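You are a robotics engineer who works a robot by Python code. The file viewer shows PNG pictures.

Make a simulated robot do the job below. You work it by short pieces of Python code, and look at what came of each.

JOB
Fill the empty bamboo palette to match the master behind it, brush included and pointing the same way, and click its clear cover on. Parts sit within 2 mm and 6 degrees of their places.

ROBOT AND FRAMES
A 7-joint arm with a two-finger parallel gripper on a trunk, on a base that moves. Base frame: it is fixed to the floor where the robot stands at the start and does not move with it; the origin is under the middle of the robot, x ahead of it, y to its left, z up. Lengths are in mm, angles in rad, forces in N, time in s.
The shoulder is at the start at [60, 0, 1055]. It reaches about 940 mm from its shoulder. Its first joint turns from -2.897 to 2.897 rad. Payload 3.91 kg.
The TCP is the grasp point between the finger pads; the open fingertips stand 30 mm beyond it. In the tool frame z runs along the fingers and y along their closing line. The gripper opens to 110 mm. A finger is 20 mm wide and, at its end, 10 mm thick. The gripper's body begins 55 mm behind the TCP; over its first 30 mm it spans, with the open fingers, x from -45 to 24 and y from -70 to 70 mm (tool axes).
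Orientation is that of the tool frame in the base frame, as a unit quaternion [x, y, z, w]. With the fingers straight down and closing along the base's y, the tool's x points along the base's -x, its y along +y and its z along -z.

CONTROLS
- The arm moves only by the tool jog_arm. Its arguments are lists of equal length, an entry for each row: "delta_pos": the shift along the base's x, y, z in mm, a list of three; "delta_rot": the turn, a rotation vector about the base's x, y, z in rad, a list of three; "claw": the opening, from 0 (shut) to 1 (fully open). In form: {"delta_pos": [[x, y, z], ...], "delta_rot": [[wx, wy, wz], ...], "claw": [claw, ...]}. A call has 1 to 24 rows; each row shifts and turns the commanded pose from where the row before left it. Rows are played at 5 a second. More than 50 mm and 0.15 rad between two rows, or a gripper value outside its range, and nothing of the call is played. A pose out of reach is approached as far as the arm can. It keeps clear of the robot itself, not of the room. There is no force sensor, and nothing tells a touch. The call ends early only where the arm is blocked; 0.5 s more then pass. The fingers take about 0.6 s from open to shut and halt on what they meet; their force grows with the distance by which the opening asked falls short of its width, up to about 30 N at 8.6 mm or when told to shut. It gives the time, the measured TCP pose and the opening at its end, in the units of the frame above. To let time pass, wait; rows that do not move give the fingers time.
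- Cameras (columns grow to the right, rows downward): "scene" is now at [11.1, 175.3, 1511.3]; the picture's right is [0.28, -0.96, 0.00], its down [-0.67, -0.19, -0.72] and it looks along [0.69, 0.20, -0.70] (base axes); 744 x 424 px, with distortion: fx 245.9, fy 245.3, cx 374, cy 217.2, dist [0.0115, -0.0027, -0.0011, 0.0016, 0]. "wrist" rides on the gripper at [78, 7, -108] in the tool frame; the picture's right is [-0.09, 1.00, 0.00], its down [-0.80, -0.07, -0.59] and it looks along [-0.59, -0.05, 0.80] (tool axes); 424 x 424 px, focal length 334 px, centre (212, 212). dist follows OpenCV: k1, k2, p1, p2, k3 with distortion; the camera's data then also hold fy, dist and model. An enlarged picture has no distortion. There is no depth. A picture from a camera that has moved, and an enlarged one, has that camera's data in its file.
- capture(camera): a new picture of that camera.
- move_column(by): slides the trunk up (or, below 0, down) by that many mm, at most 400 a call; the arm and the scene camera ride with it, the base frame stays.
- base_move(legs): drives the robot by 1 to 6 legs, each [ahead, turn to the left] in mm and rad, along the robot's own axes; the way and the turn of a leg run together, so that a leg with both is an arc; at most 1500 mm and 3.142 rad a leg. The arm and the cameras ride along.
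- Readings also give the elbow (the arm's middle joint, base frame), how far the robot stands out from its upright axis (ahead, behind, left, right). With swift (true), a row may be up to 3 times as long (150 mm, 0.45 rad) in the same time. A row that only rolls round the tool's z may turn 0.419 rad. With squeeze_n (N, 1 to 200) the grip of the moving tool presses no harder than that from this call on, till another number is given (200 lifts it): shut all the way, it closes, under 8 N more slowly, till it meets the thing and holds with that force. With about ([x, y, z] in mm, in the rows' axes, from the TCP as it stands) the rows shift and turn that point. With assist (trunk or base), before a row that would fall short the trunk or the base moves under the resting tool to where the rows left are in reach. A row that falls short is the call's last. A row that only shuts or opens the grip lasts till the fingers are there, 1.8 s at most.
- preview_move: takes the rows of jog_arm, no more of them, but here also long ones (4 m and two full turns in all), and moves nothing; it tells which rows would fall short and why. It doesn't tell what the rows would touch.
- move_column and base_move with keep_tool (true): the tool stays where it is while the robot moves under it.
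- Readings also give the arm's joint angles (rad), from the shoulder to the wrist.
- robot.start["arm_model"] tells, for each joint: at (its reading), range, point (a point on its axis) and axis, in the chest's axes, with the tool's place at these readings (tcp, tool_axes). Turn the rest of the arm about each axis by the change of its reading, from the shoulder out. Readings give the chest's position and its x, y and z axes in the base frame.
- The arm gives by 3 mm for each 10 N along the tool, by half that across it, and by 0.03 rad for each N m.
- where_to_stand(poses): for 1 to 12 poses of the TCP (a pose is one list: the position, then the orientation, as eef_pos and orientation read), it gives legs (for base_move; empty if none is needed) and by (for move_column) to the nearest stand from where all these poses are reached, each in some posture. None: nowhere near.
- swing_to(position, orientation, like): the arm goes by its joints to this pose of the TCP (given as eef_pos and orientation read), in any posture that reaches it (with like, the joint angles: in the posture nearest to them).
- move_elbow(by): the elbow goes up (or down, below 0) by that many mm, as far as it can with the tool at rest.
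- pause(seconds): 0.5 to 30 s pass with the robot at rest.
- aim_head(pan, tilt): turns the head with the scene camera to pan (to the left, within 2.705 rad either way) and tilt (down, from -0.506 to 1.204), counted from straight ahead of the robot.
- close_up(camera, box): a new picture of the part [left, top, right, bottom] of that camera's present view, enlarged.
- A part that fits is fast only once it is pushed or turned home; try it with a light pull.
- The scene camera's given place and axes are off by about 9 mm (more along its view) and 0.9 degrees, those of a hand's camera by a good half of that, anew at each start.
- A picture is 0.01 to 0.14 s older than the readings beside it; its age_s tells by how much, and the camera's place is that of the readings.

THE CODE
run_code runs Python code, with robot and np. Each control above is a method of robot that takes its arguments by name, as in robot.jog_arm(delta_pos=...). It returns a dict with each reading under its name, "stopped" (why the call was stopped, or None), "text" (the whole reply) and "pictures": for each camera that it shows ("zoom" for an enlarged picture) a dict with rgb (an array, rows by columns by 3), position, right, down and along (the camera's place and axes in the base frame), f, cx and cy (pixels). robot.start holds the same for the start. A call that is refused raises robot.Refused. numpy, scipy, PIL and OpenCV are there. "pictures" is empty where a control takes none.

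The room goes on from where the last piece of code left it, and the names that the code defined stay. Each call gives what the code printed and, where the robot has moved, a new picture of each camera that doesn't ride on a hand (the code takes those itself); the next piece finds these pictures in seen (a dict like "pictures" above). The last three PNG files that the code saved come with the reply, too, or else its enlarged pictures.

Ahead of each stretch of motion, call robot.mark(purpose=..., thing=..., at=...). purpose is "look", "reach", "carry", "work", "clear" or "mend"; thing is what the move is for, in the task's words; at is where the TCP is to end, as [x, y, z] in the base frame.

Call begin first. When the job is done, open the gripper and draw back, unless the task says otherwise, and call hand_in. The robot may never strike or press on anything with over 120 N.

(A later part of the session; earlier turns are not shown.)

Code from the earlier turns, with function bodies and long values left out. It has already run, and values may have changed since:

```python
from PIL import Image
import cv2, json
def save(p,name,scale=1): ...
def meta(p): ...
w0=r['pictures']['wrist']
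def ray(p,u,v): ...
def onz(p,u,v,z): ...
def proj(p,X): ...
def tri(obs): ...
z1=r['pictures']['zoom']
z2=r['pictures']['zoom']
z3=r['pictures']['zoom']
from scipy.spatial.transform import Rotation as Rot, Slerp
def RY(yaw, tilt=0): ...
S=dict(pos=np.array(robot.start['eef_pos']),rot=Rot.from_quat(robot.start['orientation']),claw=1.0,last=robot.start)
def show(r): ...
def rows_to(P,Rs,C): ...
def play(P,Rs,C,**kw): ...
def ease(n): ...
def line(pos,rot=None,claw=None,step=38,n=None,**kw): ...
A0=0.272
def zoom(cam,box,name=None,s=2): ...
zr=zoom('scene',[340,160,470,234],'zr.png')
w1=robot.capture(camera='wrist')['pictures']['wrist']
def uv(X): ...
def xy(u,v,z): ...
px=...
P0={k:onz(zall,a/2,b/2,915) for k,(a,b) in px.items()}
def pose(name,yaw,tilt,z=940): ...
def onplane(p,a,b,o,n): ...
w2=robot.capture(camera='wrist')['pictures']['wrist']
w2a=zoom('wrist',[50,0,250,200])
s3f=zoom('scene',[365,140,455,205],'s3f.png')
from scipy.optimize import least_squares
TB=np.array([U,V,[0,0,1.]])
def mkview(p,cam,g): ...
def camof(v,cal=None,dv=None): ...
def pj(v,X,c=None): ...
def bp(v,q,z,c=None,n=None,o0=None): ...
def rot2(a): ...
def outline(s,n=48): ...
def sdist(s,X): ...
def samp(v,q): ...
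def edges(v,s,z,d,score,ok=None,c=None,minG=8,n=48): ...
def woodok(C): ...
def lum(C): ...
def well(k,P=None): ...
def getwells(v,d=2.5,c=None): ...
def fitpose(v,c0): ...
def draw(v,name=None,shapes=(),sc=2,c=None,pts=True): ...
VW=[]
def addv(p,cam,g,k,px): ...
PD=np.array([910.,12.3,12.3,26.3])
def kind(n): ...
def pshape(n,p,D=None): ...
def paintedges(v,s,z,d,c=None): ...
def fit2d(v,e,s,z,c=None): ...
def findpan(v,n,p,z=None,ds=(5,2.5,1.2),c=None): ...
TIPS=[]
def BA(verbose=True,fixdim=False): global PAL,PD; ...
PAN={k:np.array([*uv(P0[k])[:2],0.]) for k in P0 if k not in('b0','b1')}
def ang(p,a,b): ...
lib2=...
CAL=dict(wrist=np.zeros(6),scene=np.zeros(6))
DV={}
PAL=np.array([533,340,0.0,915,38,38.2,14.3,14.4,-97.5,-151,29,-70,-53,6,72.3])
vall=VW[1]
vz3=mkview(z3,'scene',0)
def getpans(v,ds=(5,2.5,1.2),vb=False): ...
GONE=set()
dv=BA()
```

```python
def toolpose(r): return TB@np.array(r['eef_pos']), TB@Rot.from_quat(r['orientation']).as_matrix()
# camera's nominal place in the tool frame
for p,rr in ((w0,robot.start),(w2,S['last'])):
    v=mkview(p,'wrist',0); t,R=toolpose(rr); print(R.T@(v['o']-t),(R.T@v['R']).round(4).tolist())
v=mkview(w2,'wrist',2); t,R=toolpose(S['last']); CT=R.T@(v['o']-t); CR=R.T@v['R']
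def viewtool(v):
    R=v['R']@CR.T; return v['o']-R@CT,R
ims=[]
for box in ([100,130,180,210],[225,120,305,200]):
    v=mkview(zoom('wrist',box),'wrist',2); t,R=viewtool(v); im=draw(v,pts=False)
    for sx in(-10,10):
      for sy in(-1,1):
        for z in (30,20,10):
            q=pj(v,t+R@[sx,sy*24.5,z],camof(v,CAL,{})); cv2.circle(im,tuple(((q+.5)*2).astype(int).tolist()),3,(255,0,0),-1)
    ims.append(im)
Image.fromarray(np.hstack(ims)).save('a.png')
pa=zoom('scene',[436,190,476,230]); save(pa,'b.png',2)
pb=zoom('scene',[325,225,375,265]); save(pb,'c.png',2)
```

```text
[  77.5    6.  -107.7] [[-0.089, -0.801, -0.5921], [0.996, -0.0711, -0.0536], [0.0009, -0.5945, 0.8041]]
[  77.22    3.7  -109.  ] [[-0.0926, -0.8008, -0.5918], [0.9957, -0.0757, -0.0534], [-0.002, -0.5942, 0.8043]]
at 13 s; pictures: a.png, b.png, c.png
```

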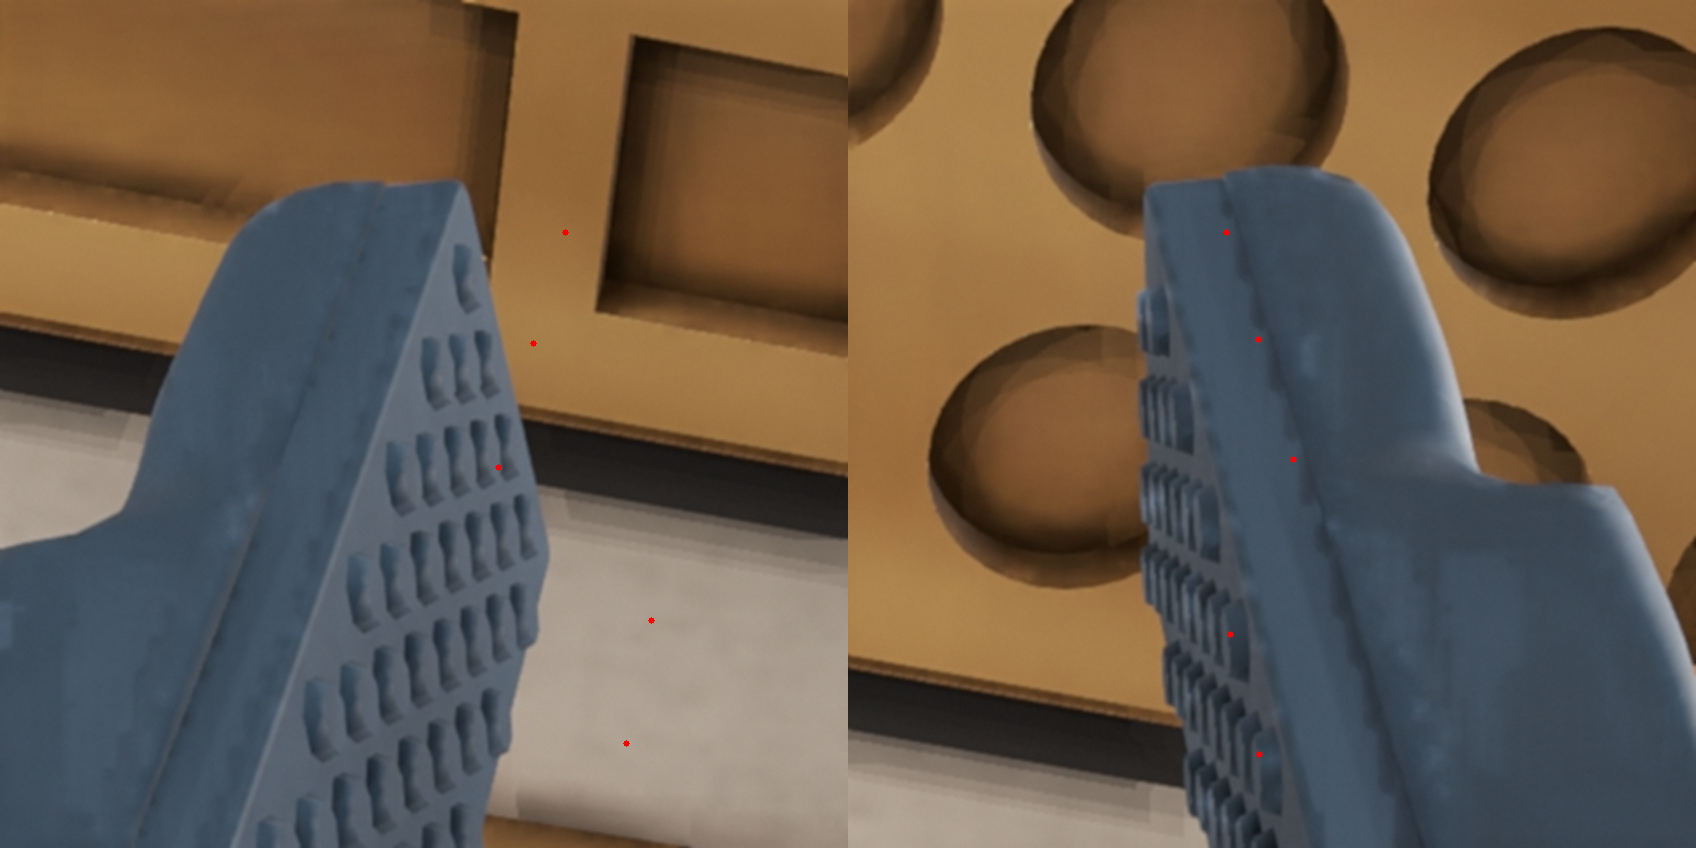

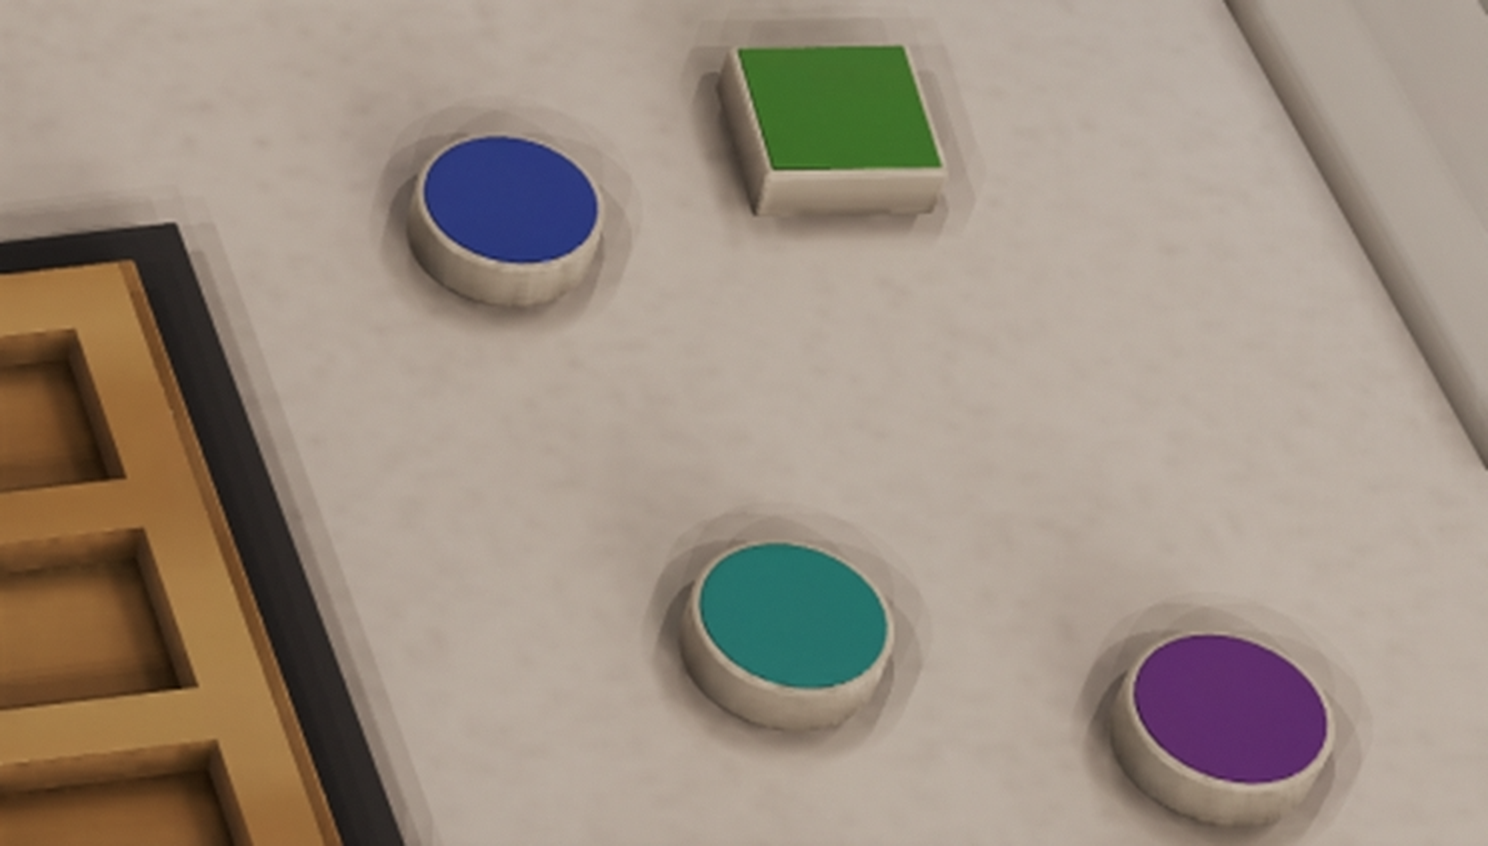

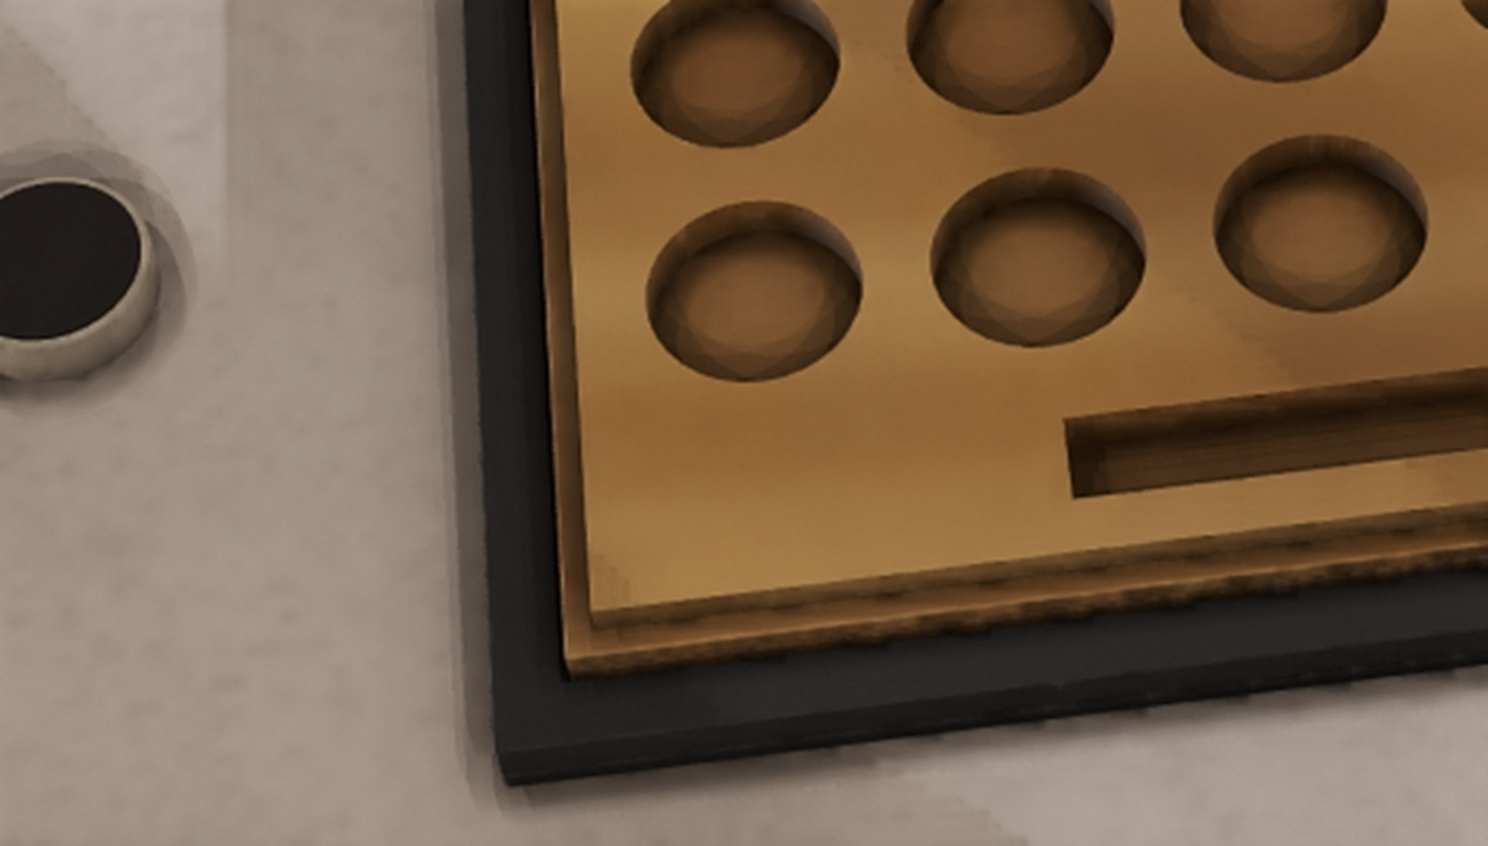

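```python
for i in range(3):
    rr=robot.capture(camera='wrist'); p=rr['pictures']['wrist']
    print(rr['text']); print([k for k in rr]); print(np.round(p['position'],2).tolist(),p['right'].tolist(),p['down'].tolist(),p['along'].tolist())
print(w2['position'].tolist(), w2a['position'].tolist())
v=mkview(w1,'wrist',0); t,R=toolpose(dict(eef_pos=[398.3,9.8,1120.6],orientation=[-0.135,0.991,0.003,-0.002])); print(R.T@(v['o']-t),(R.T@v['R']).round(4).tolist())
AM=robot.start['arm_model']
def fk(j):
    R=np.eye(3);t=np.zeros(3);pts=[]
    for a,p,q,q0 in zip(AM['axis'],AM['point'],j,AM['at']):
        a=np.array(a)/np.linalg.norm(a); M=Rot.from_rotvec(a*(q-q0)).as_matrix(); p=np.array(p)
        pts.append(R@p+t); t=t+R@(p-M@p); R=R@M
    return R@AM['tcp']+t,R@np.array(AM['tool_axes']).T,pts
L=S['last']; p,R,_=fk(L['joint angles']); C=np.array(L['chest axes']).T
print(C@p+L['chest position'],Rot.from_matrix(C@R).as_quat().round(4).tolist(),L['eef_pos'],L['orientation'])
pr=robot.preview_move(delta_pos=[[0,0,-1]],delta_rot=[[0,0,0]],claw=[0.45]); print(pr['text'])
```

```text
taken
['stopped', 'text', 'taken', 'pictures']
[344.2, 351.6, 1229.5] [-0.4403, 0.8979, 0.0027] [0.725, 0.3537, 0.591] [0.5297, 0.2622, -0.8066]
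taken
['stopped', 'text', 'taken', 'pictures']
[344.2, 351.6, 1229.5] [-0.4403, 0.8979, 0.0027] [0.725, 0.3537, 0.591] [0.5297, 0.2622, -0.8066]
taken
['stopped', 'text', 'taken', 'pictures']
[344.2, 351.6, 1229.5] [-0.4403, 0.8979, 0.0027] [0.725, 0.3537, 0.591] [0.5297, 0.2622, -0.8066]
[344.2, 351.6, 1229.5] [344.2, 351.6, 1229.5]
[  78.13    7.25 -108.81] [[-0.0868, -0.8014, -0.5918], [0.9962, -0.0686, -0.0532], [0.0021, -0.5942, 0.8043]]
[ 412.04  386.83 1120.  ] [-0.2692, 0.9631, 0.0007, -0.0016] [411.6, 388.6, 1120.2] [-0.271, 0.963, 0.0, -0.002]
every row is in reach
at 13 s; pictures: scene
```

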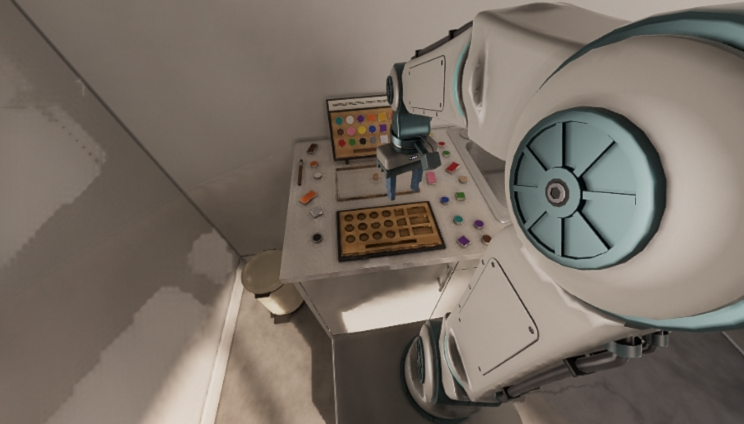

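```python
def vdrop(v,a,b,z,sc=2):
    X=bp(v,np.array(a)/sc-0.25,z)
    hs=np.linspace(-30,30,1201); q=pj(v,X-np.outer(hs,[0,0,1])); d=np.linalg.norm(q-(np.array(b)/sc-0.25),axis=1)
    return X,hs[d.argmin()].round(2),d.min().round(2)
va=mkview(pa,'scene',3); vb=mkview(pb,'scene',3)
print('pan',vdrop(va,(767,173),(757,214),PD[0]),vdrop(va,(945,170),(934,212),PD[0]))
print('pan outer',bp(va,np.array([[767,173],[946,170],[733,47]])/2,PD[0]))
print('well',vdrop(va,(143,528),(136,560),PAL[3]),vdrop(va,(217,740),(209,769),PAL[3]),vdrop(vb,(760,201),(762,228),PAL[3]))
print('step',vdrop(vb,(590,613),(592,630),PAL[3]),vdrop(vb,(566,659),(568,680),PAL[3]-5),vdrop(vb,(497,752),(507,785),PAL[3]-12))
vs=mkview(s3f,'scene',3)
print('pinkr',vdrop(vs,(980,556),(978,581),PD[0]))
pc=zoom('scene',[285,152,325,192]); save(pc,'a.png',2)
pd_=zoom('scene',[328,158,428,208]); save(pd_,'b.png',2)
pe=zoom('scene',[335,112,395,162]); save(pe,'c.png',2)
```

```text
pan (array([607.86,  45.34, 915.65]), np.float64(8.8), np.float64(2.05)) (array([603.65,  18.92, 915.65]), np.float64(8.95), np.float64(2.48))
pan outer [[607.74  45.3  915.65]
 [603.52  18.74 915.65]
 [633.92  40.74 915.65]]
well (array([551.06, 161.17, 924.39]), np.float64(7.2), np.float64(0.2)) (array([513.22, 162.18, 924.39]), np.float64(6.65), np.float64(0.2)) (array([520.48, 394.12, 924.39]), np.float64(6.3), np.float64(1.27))
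step (array([461.07, 421.73, 924.39]), np.float64(4.15), np.float64(1.01)) (array([457.93, 425.65, 919.39]), np.float64(5.15), np.float64(1.58)) (array([450.15, 435.91, 912.39]), np.float64(8.75), np.float64(0.39))
pinkr (array([693.44, 114.25, 915.65]), np.float64(8.7), np.float64(1.5))
at 13 s; pictures: a.png, b.png, c.png
```

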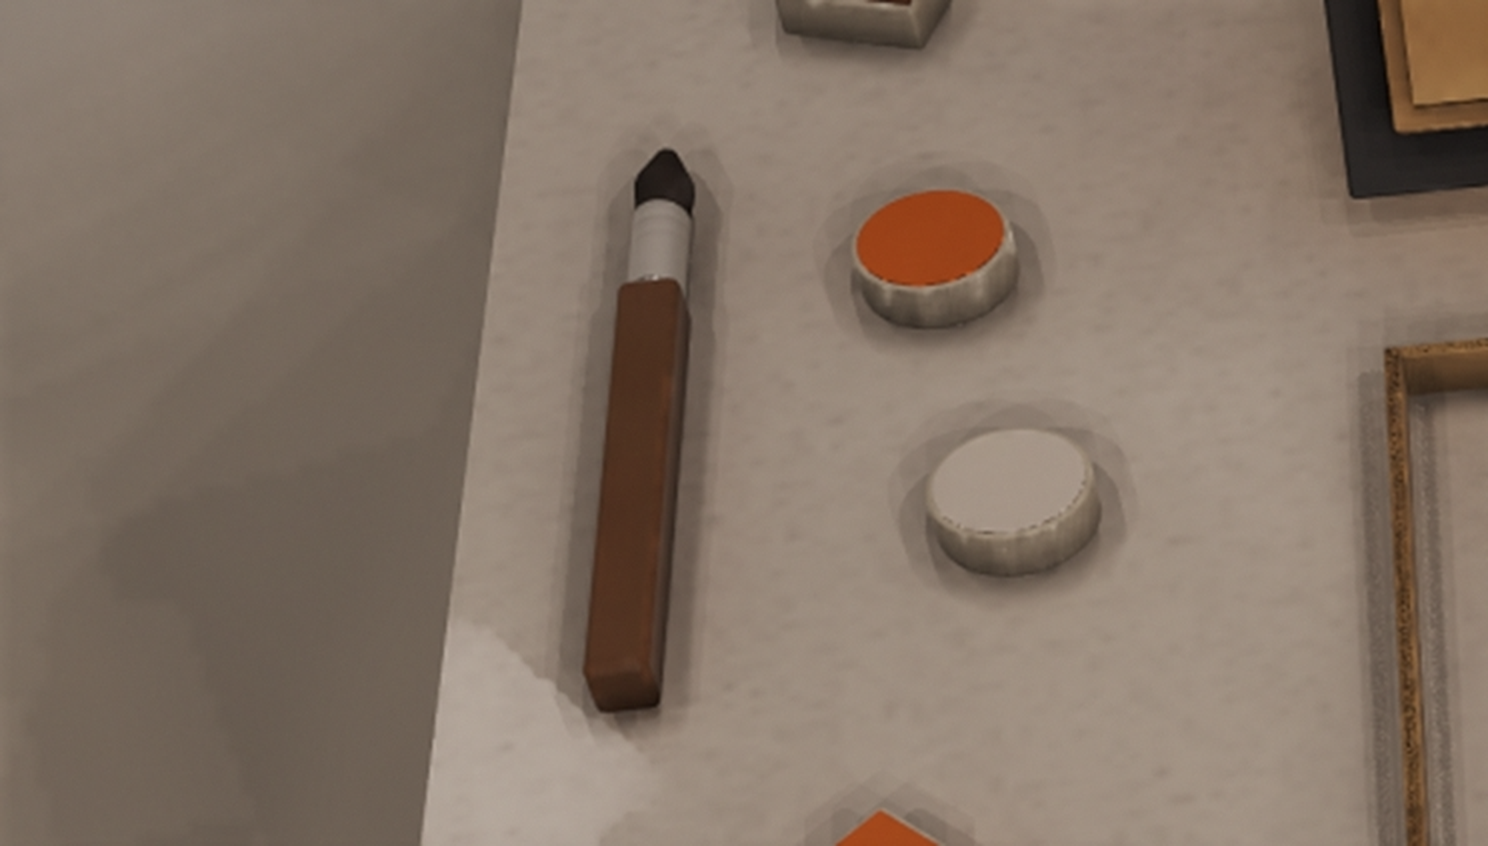

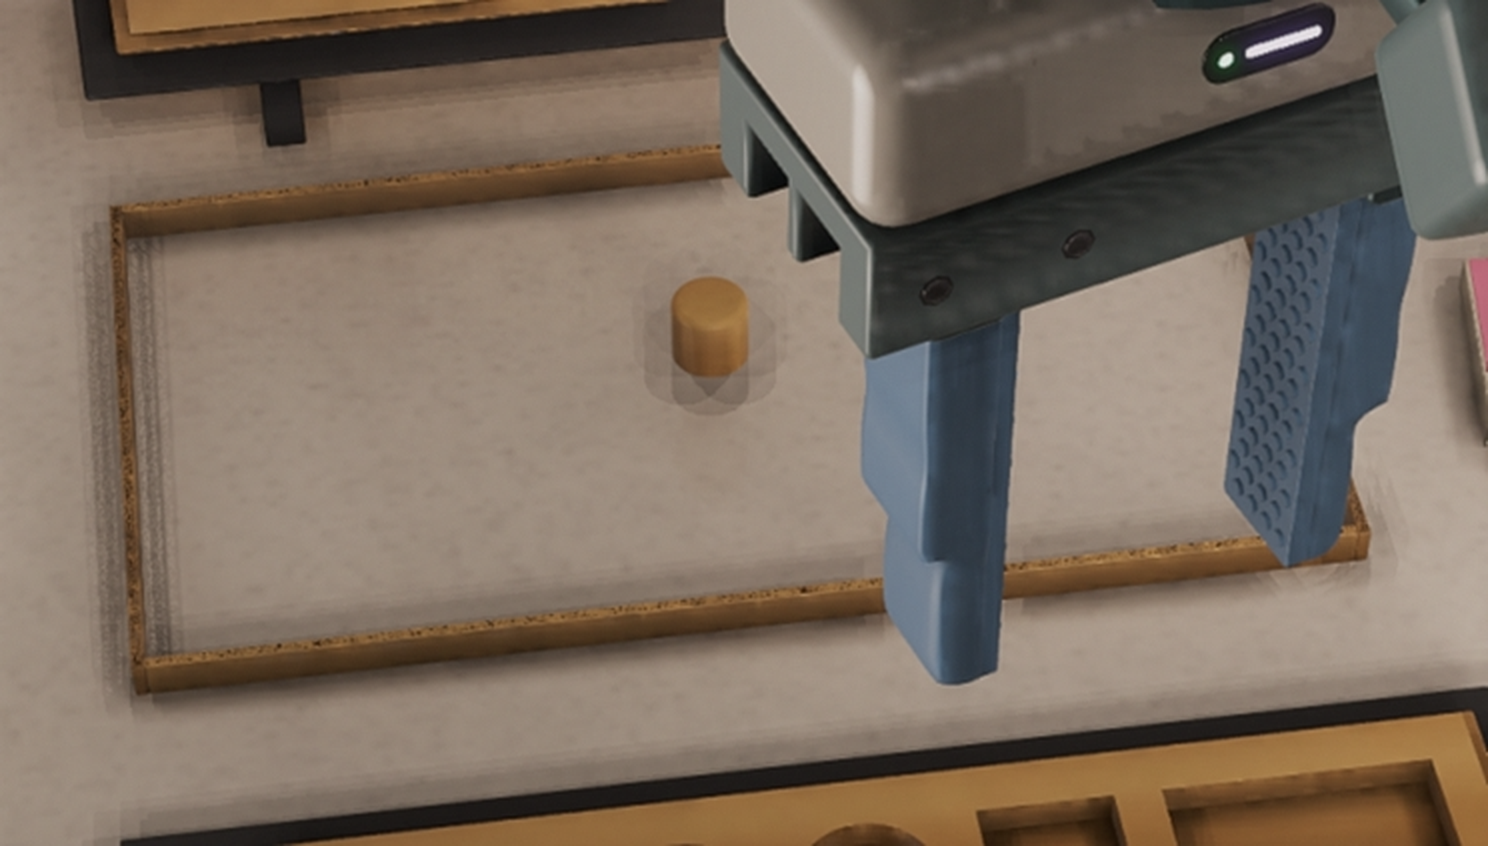

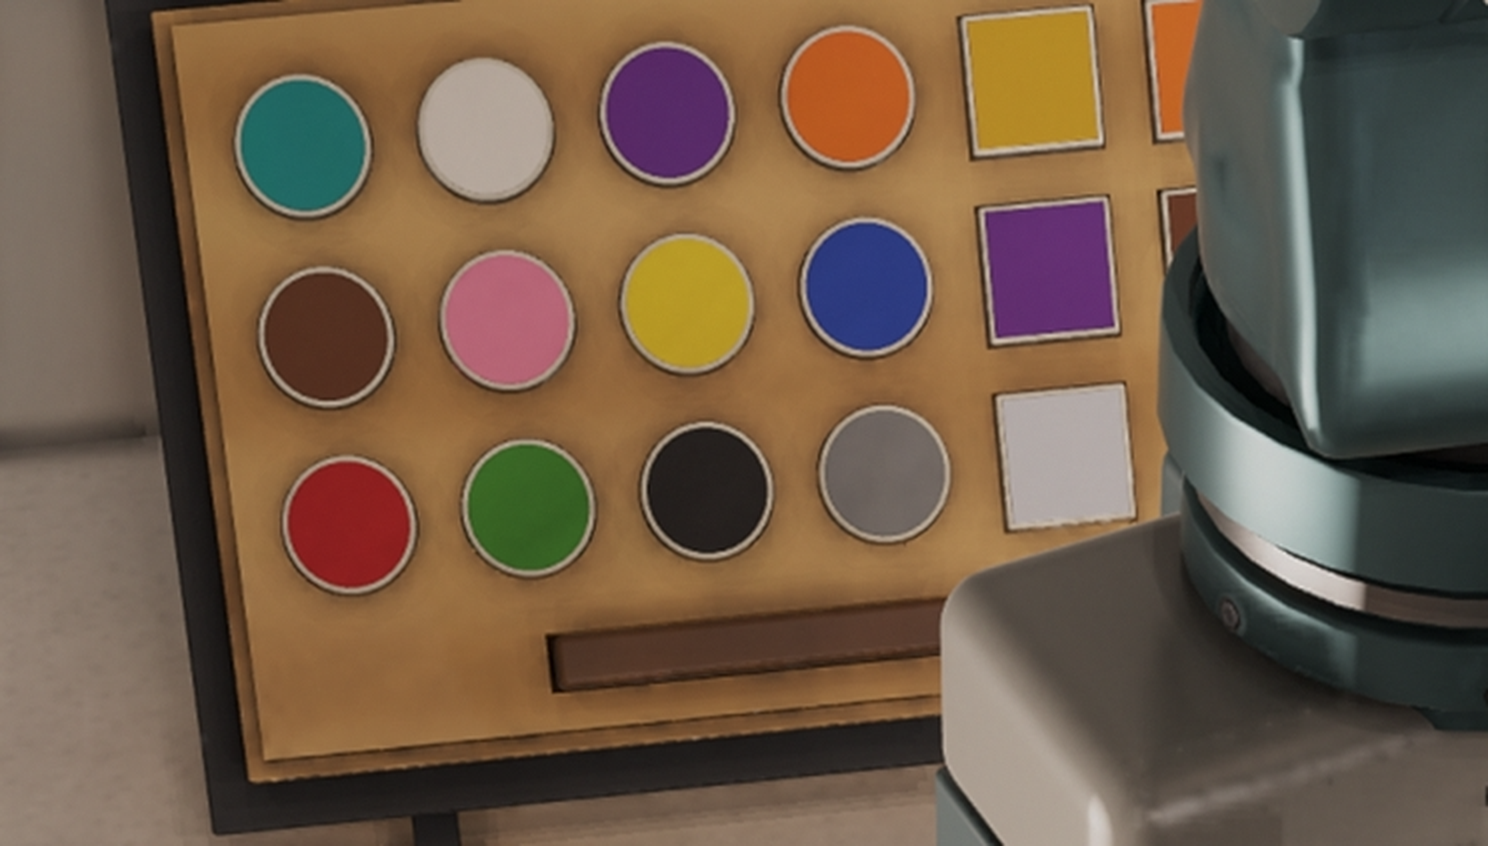

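```python
CT=np.array([77.8,6.7,-108.2]); v=mkview(w0,'wrist',0); t,R=toolpose(robot.start); CR=R.T@v['R']
fA=mkview(zoom('wrist',[100,130,180,210]),'wrist',2); fB=mkview(zoom('wrist',[225,120,305,200]),'wrist',2)
fC=dict(VW[4],f=581.3,cx=55.6,cy=319.7)
FOBS=[(fA,(10,-1,30),49.0,(463,181)),(fA,(-10,-1,30),49.0,(550,556)),(fB,(10,1,30),49.0,(296,185)),(fC,(10,1,30),110.1,(491,360)),(fC,(-10,1,30),110.1,(476,490)),(VW[4],(10,-1,30),110.1,(158,307)),(VW[4],(-10,-1,30),110.1,(182,374))]
def tipres(x,verbose=False):
    out=[]
    for v,(a,s,z),o,q in FOBS:
        t,R=viewtool(v); c=camof(v,dict(wrist=x[:6]),{})
        e=(pj(v,t+R@[a*x[7]/10,s*(o/2+x[6]),z],c)-(np.array(q)/2-0.25))*150/v['f']
        out+=list(e/0.15)
        if verbose: print(e)
    return np.r_[out,(x[3:6]-CAL['wrist'][3:])/2.5,(x[:3]-CAL['wrist'][:3])/3,(x[7]-10)/0.5]
s=least_squares(tipres,np.r_[CAL['wrist'],0.5,10]); print(s.x,np.sqrt(np.diag(np.linalg.inv(s.jac.T@s.jac)))); tipres(s.x,True)
```

```text
[ 4.9   3.75 -1.02 -6.3   5.39  6.86  0.6   9.51] [0.4  0.41 0.62 2.45 2.28 1.21 0.18 0.08]
[0.02 0.14]
[0.02 0.02]
[0.03 0.13]
[-0.06  0.01]
[ 0.04 -0.15]
[-0.14 -0.27]
[0.11 0.13]
at 13 s; pictures: 046_zoom.png, 047_zoom.png
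```

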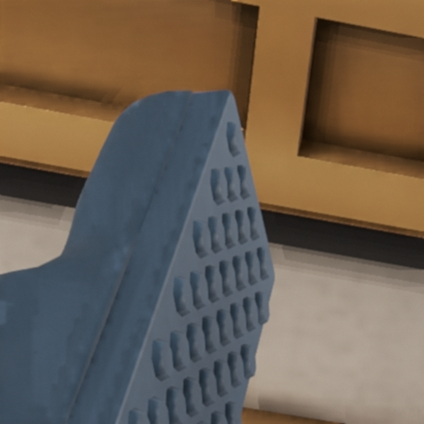

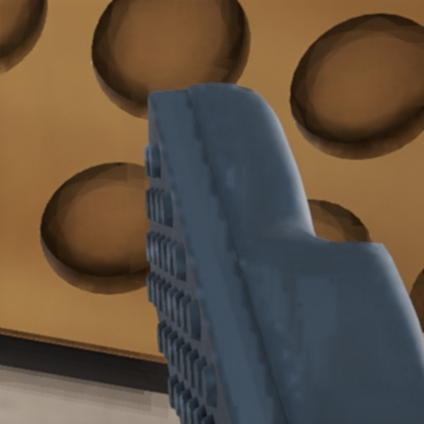

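```python
TIPS=[]
for v,(a,sg,z),o,q in FOBS:
    t,R=viewtool(v); TIPS.append((v,t+R@[a*0.951,sg*(o/2+0.6),z],np.array(q)/2-0.25,0.12*v['f']/150))
lib2=lib2.replace("[.35,.35,.35,1.5,1.5,1.5]","[.7,.7,.6,2,2,2]").replace("/(2 if g[1]==0 else 1)","/(1.5 if g[1]==0 else 1)")
exec(lib2.replace("PD=np.array([910.,12.3,12.3,26.3])","").replace("TIPS=[]",""))
BA()
lib3=r'''
def RT(yaw,tilt=0): return RY(A0+yaw,tilt)
def tcp(tip,R): return TB.T@np.array(tip,float)-R.apply([0,0,30])
def curtip(): return TB@(S['pos']+S['rot'].apply([0,0,30]))
def smooth(t): t=np.clip(t,0,1); return t*t*(3-2*t)
def plan(tip,R,claw=None,zc=None,h0=None,h1=None,via=None,cw=(0.2,0.8),rw=(0.1,0.9),vmax=44,nmin=2):
    """arched path of the fingertips to tip (table frame); zc is the cruising height"""
    a=curtip(); b=np.array(tip,float); claw=S['claw'] if claw is None else claw
    t=np.linspace(0,1,401)[:,None]
    if zc is None: C=a+(b-a)*t
    else:
        m1=a+(b-a)*0.25;m2=a+(b-a)*0.75
        if via is not None: m1=np.array([*via[0],0.]);m2=np.array([*via[-1],0.])
        m1[2]=m2[2]=zc
        K=[a,np.r_[a[:2],zc if h0 is None else h0],m1,m2,np.r_[b[:2],zc if h1 is None else h1],b]
        from scipy.interpolate import BSpline
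        C=BSpline([0,0,0,1/4,2/4,3/4,1,1,1],np.array(K),2)(t[:,0])
    d=np.r_[0,np.cumsum(np.linalg.norm(np.diff(C,axis=0),axis=1))]; Lg=max(d[-1],1e-6)
    rv=(R*S['rot'].inv()).as_rotvec()
    for n in range(nmin,60):
        x=np.arange(1,n+1)/n; s=0.25*x+0.75*smooth(x)
        T=np.stack([np.interp(s*Lg,d,C[:,k]) for k in range(3)],1)
        y=np.clip((x-rw[0])/(rw[1]-rw[0]),0,1); f=0.5*y+0.5*smooth(y)
        Rs=[Rot.from_rotvec(rv*k)*S['rot'] for k in f]
        P=[tcp(p,q) for p,q in zip(T,Rs)]
        if np.linalg.norm(np.diff(np.array([S['pos']]+P),axis=0),axis=1).max()<=vmax and np.abs(np.diff(np.r_[0,f])).max()*np.linalg.norm(rv)<=0.145: break
    Cl=[S['claw']+(claw-S['claw'])*smooth((k-cw[0])/(cw[1]-cw[0])) for k in x]
    return P,Rs,Cl
def run(pl,check=True):
    P,Rs,C=pl
    if check and len(P)<=24:
        tx=robot.preview_move(**rows_to(P,Rs,C))['text']
        if 'every row is in reach' not in tx: print(tx); raise RuntimeError('not in reach')
    for i in range(0,len(P),24):
        r=play(P[i:i+24],Rs[i:i+24],C[i:i+24])
        if r['stopped']: raise RuntimeError('stopped')
    return r
def mark(purpose,thing,tip,R): robot.mark(purpose=purpose,thing=thing,at=[round(float(x),1) for x in tcp(tip,R)])
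GID=[10]; LOG=[]
def esttool(v,dv=None):
    """tool pose (table frame) from the corrected camera pose"""
    o,Rc=camof(v,None,dv); c=CAL['wrist']
    Rn=Rc@Rot.from_rotvec(c[3:]/1000).as_matrix().T; on=o-Rn@c[:3]
    R=Rn@CR.T; return on-R@CT,R
def anchor(v,dv=None):
    t,R=esttool(v,dv); p=TB.T@t; q=Rot.from_matrix(TB.T@R)
    print('  seen-commanded: tip',(t+R@[0,0,30]-curtip()),'rot',TB@(q*S['rot'].inv()).as_rotvec()*1000)
    S.update(pos=p,rot=q)
def look(box=(125,55,285,215)):
    GID[0]+=1
    a=mkview(robot.capture(camera='wrist')['pictures']['wrist'],'wrist',GID[0]); b=mkview(zoom('wrist',box),'wrist',GID[0])
    LOG.append((GID[0],curtip(),S['rot'],S['last']['eef_pos'],S['last']['orientation'],a))
    return a,b
def side(*ims,name='a.png'): Image.fromarray(np.hstack(ims)).save(name)
def op(mm): return mm/110
'''
exec(lib3)
anchor(VW[5])
R=RT(np.pi/4+PAL[2]); tip=[*PAN['teal'][:2],PD[0]+30]
mark('reach','teal round pan',[*tip[:2],PD[0]-4.5],R)
run(plan(tip,R,op(42),zc=1030,h0=1085,h1=990))
a,b=look()
side(draw(a,None,[(pshape(k,PAN[k]),PD[0]) for k in PAN]),draw(b,None,[(pshape('teal',PAN['teal']),PD[0])]))
```

```text
cost 404 wrist [ 4.81  3.79 -1.03 -6.05  5.95  6.61] +- [0.31 0.32 0.17 1.99 1.77 0.98] 
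scene [ 5.85 -6.53  5.85  6.96 -9.79 22.94] 
PAL [ 544.72  339.85   -0.03  926.58   37.88   37.94   14.24   14.31  -95.9  -148.86   28.34  -69.81  -52.9     6.03   71.27] yaw mrad -29.6 +- [0.88 0.87 0.   1.23] 
PD [917.81  12.83  12.74  26.68] +- 1.2704238933568328
  seen-commanded: tip [ 0.86 -2.86  0.33] rot [ 1.46  2.03 -3.01]
t 15.3 pos [489.9, 211.9, 975.6] err [ 0.11 -1.47 -2.21] rerr(mrad) [ 2.95 -5.23 -1.17] open 42.3 stop None j [0.447, 0.271, -0.012, 2.121, 0.012, 0.745, -1.218] chest [32.1, 268.6, 1054.4]
at 15 s; pictures: scene, a.png
```

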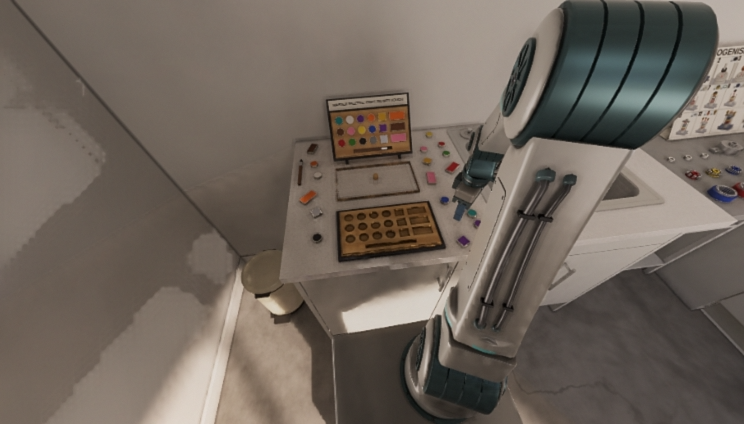

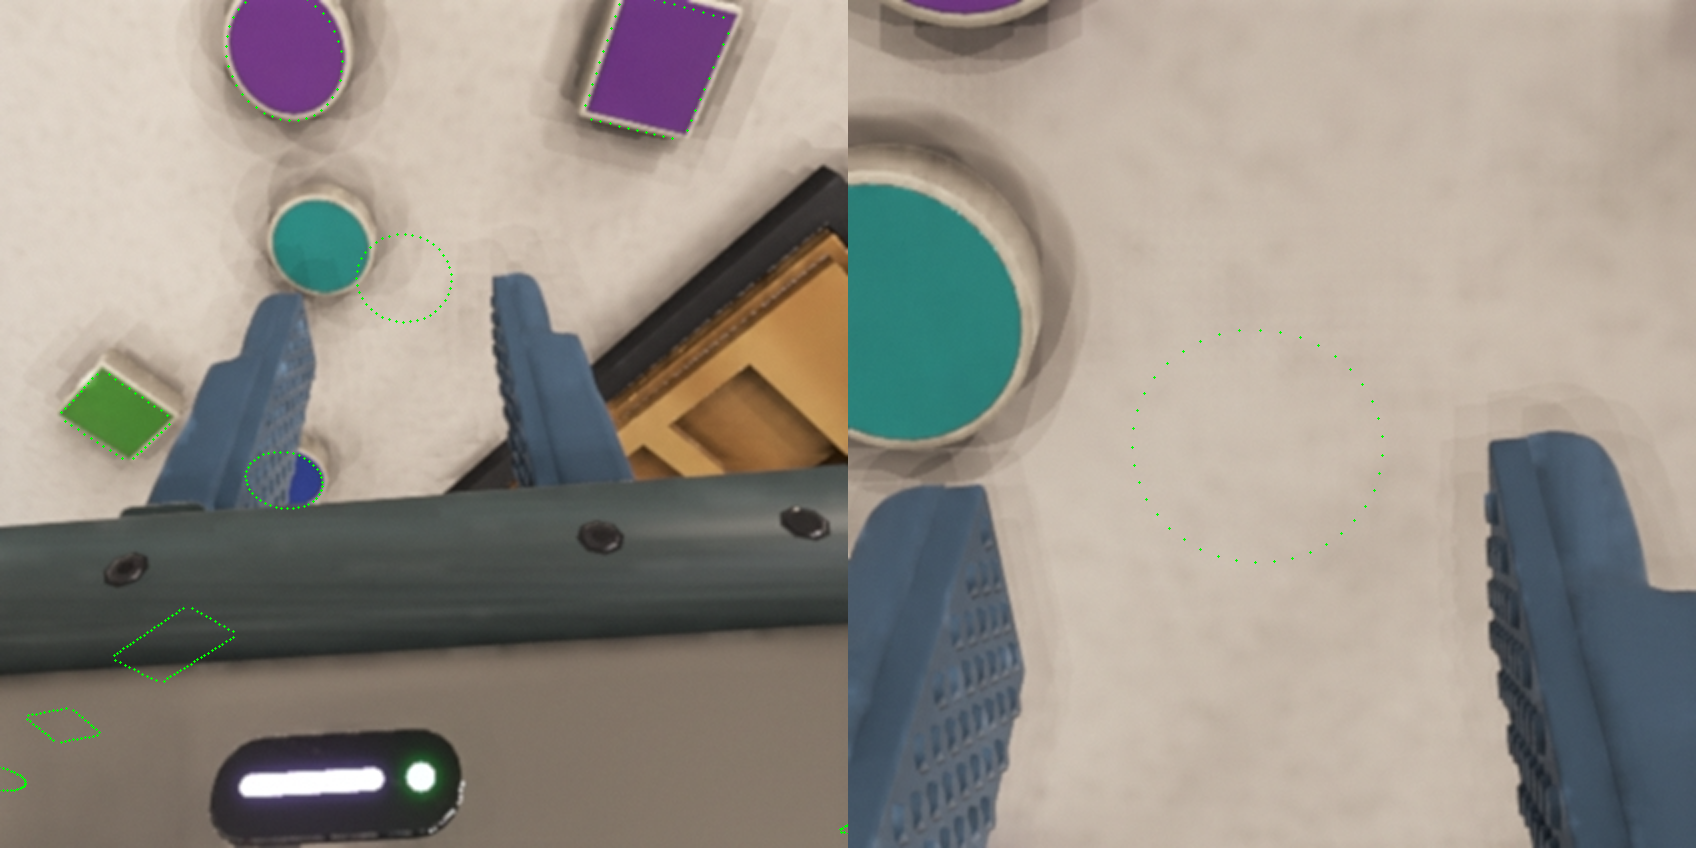

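```python
Ssave=dict(S); t,R=esttool(VW[5]); S.update(pos=TB.T@t,rot=Rot.from_matrix(TB.T@R))
P,Rs,C=plan(tip,RT(np.pi/4+PAL[2]),op(42),zc=1030,h0=1085,h1=990); S.update(Ssave)
print(np.array([TB@(p+q.apply([0,0,30])) for p,q in zip(P,Rs)]))
sv=mkview(zoom('scene',[280,120,500,270]),'scene',3)
draw(sv,'a.png',[(pshape(k,PAN[k]),PD[0]) for k in PAN])
tl=bp(a,np.array([321,245])/2,PD[0]); print(tl,PAN['teal'])
```

```text
[[ 502.84  254.34 1078.25]
 [ 505.15  238.49 1058.45]
 [ 508.98  212.16 1038.44]
 [ 514.36  175.19 1030.19]
 [ 520.12  135.69 1027.18]
 [ 525.2   100.74 1012.72]
 [ 528.14   80.6   986.53]
 [ 529.     74.65  961.87]
 [ 529.11   73.94  947.81]]
[534.66  51.05 917.81] [529.11  73.94  -0.  ]
at 15 s; pictures: a.png
```

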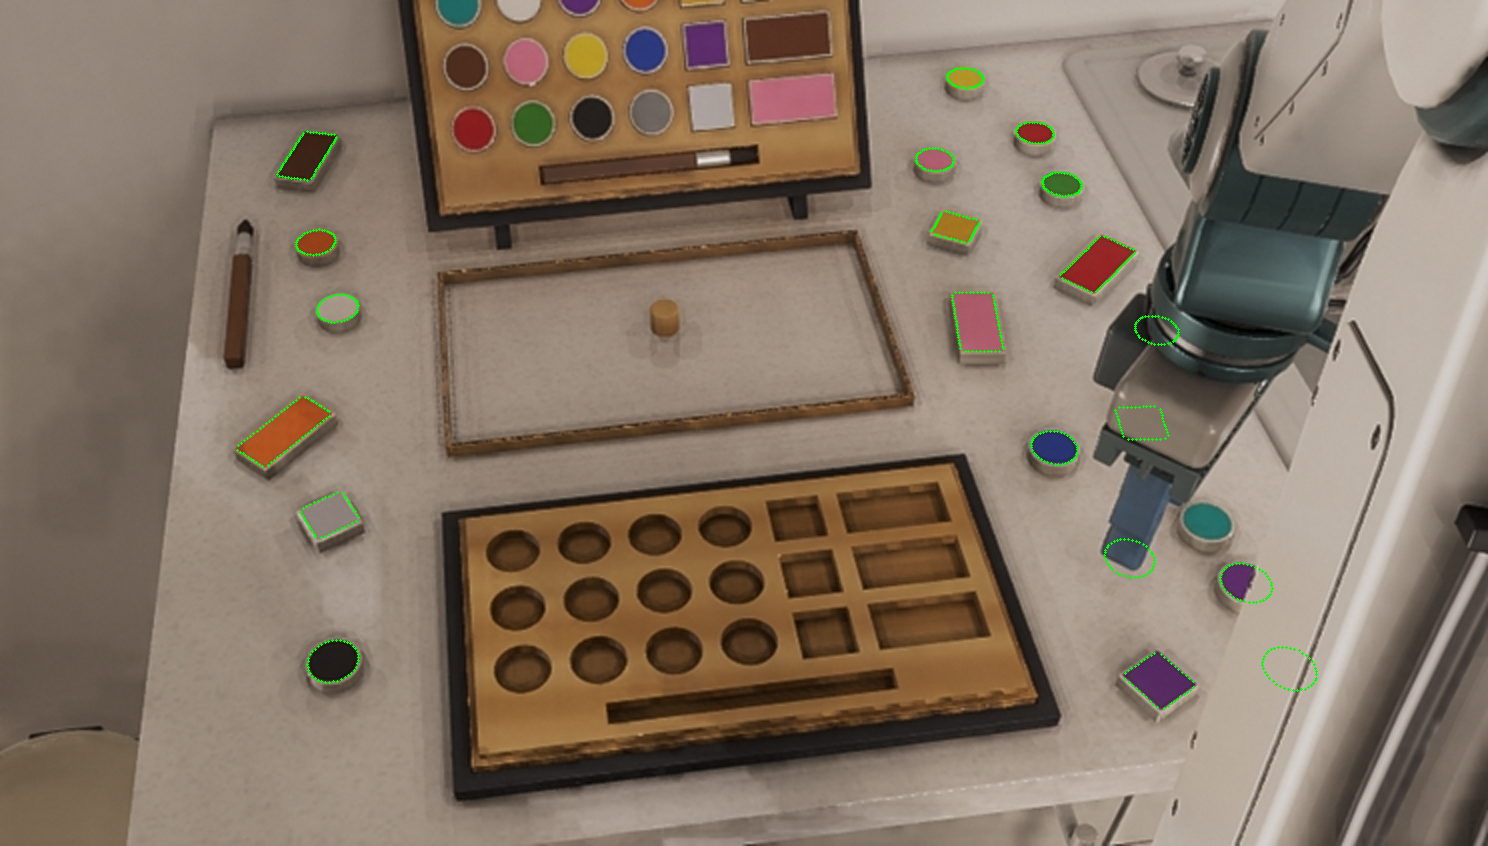

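```python
print('scene',bp(sv,np.array([1207,524])/2,PD[0]))
a2,b2=look((60,20,260,220))
side(draw(a2),draw(b2))
sv2=mkview(zoom('scene',[430,180,510,250],'b.png'),'scene',3)
```

```text
scene [543.52  24.48 917.81]
at 15 s; pictures: a.png, b.png
```

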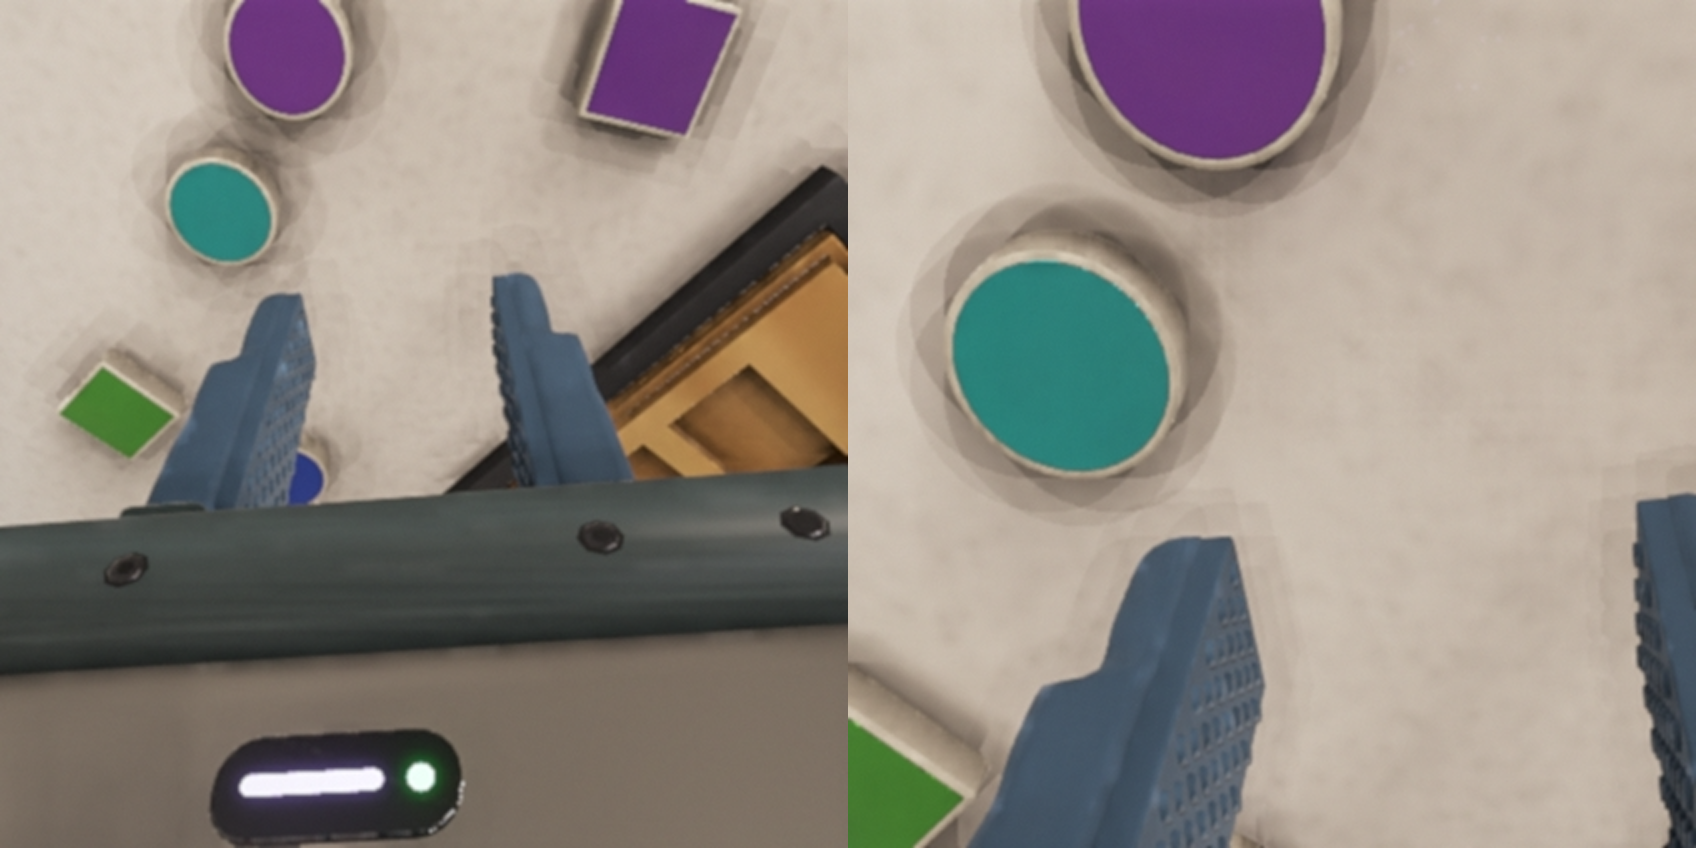

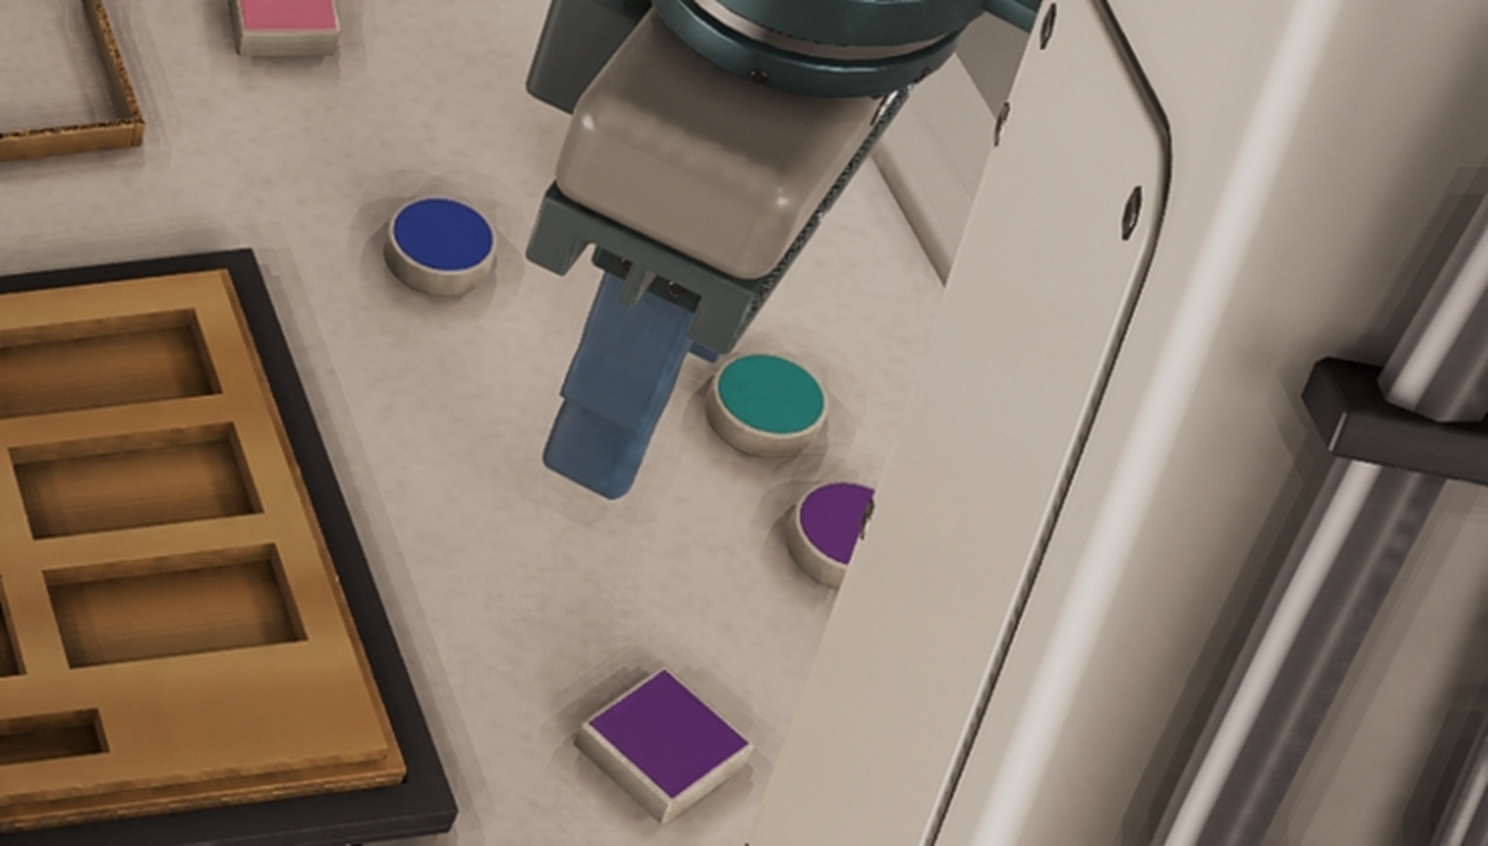

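```python
def retire(k):
    i=0
    while f'{i}{k}' in PAN: i+=1
    PAN[f'{i}{k}']=PAN[k].copy(); GONE.add(f'{i}{k}')
    for v in VW:
        if k in v['E']: v['E'][f'{i}{k}']=v['E'].pop(k)
retire('teal'); PAN['teal'][:2]=[543.5,24.5]
for v in (a2,b2,sv2):
    getpans(v,(4,2,1),vb=True); getwells(v,2.5); print({k:len(e) for k,e in v['E'].items()}); VW.append(v)
dv=BA(); print(dv[('wrist',a2['g'])])
for v in (a2,b2,sv2): getpans(v,(2,1),vb=True); getwells(v,1.5)
dv=BA(); print(dv[('wrist',a2['g'])]); print(PAN['teal'])
side(draw(a2),draw(b2))
t,R=esttool(a2); print(t+R@[0,0,30],curtip())
```

```text
teal [-0.05  1.74 -0.  ] 11 0.03 -0.22 False
   purple [-1.39 -0.14  0.  ] 24 0.02 -0.12 True
   purple_s [-1.22 -0.29  0.  ] 31 0.02 -0.19 True
{'purple': 24, 'purple_s': 31, (1, 5): 8, (2, 5): 41}
   teal [ 0.05  1.79 -0.  ] 32 0.02 -0.02 True
   purple [-1.32 -0.1  -0.  ] 18 0.01 0.01 False
{'teal': 32}
   teal [ 2.26 -0.43 -0.  ] 32 0.07 0.08 True
   purple [ 0.03 -0.1   0.  ] 17 0.06 0.19 False
   blue [0.22 0.12 0.  ] 32 0.06 0.05 True
   purple_s [ 0.19 -0.03  0.  ] 40 0.06 -0.02 True
{'teal': 32, 'blue': 32, 'purple_s': 40, (0, 5): 53, (1, 5): 65, (2, 4): 8, (2, 5): 66, 'slot': 14}
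cost 409 wrist [ 4.76  3.99 -1.01 -4.81  6.23  6.68] +- [0.29 0.29 0.17 1.81 1.68 0.96] 
scene [  6.16  -6.55   5.39   6.04 -10.19  23.1 ] 
PAL [ 544.35  339.96   -0.03  925.96   37.89   37.98   14.26   14.32  -96.   -148.98   28.36  -69.84  -52.96    6.05   71.36] yaw mrad -29.6 +- [0.7  0.75 0.   0.82] 
PD [917.6   12.82  12.71  26.65] +- 0.8305850654315597
[-0.32  0.59 -0.11 -0.4  -0.15  0.06]
   teal [-0.12 -0.02  0.  ] 23 0.02 -0.16 True
   purple [ 0.04 -0.08 -0.  ] 24 0.02 -0.06 True
   purple_s [-0.04 -0.01 -0.  ] 32 0.02 -0.1 True
   green_s [-1.43 -0.11  0.  ] 11 0.01 -0.2 False
   teal [-0.01  0.04 -0.  ] 32 0.02 0.03 True
   purple [ 0.1  -0.04 -0.  ] 18 0.01 0.07 False
   teal [ 0.52 -2.07 -0.  ] 29 0.06 0.07 True
   purple [-0.02  0.07 -0.  ] 17 0.06 0.19 False
   blue [ 0.18  0.1  -0.  ] 32 0.05 0.04 True
   purple_s [0.14 0.04 0.  ] 40 0.06 0.02 True
cost 410 wrist [ 4.79  3.97 -1.01 -4.93  6.03  6.61] +- [0.29 0.29 0.17 1.81 1.67 0.96] 
scene [  6.06  -6.51   5.37   6.11 -10.07  23.17] 
PAL [ 544.42  339.98   -0.03  925.9    37.89   37.98   14.26   14.32  -96.01 -149.     28.37  -69.86  -52.96    6.05   71.37] yaw mrad -29.7 +- [0.7  0.75 0.   0.82] 
PD [917.52  12.82  12.71  26.66] +- 0.8292600347811898
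[-0.31  0.59 -0.13 -0.53 -0.28 -0.28]
[544.51  26.22  -0.  ]
[528.28  72.44 945.89] [529.11  73.94 947.81]
at 15 s; pictures: a.png
```

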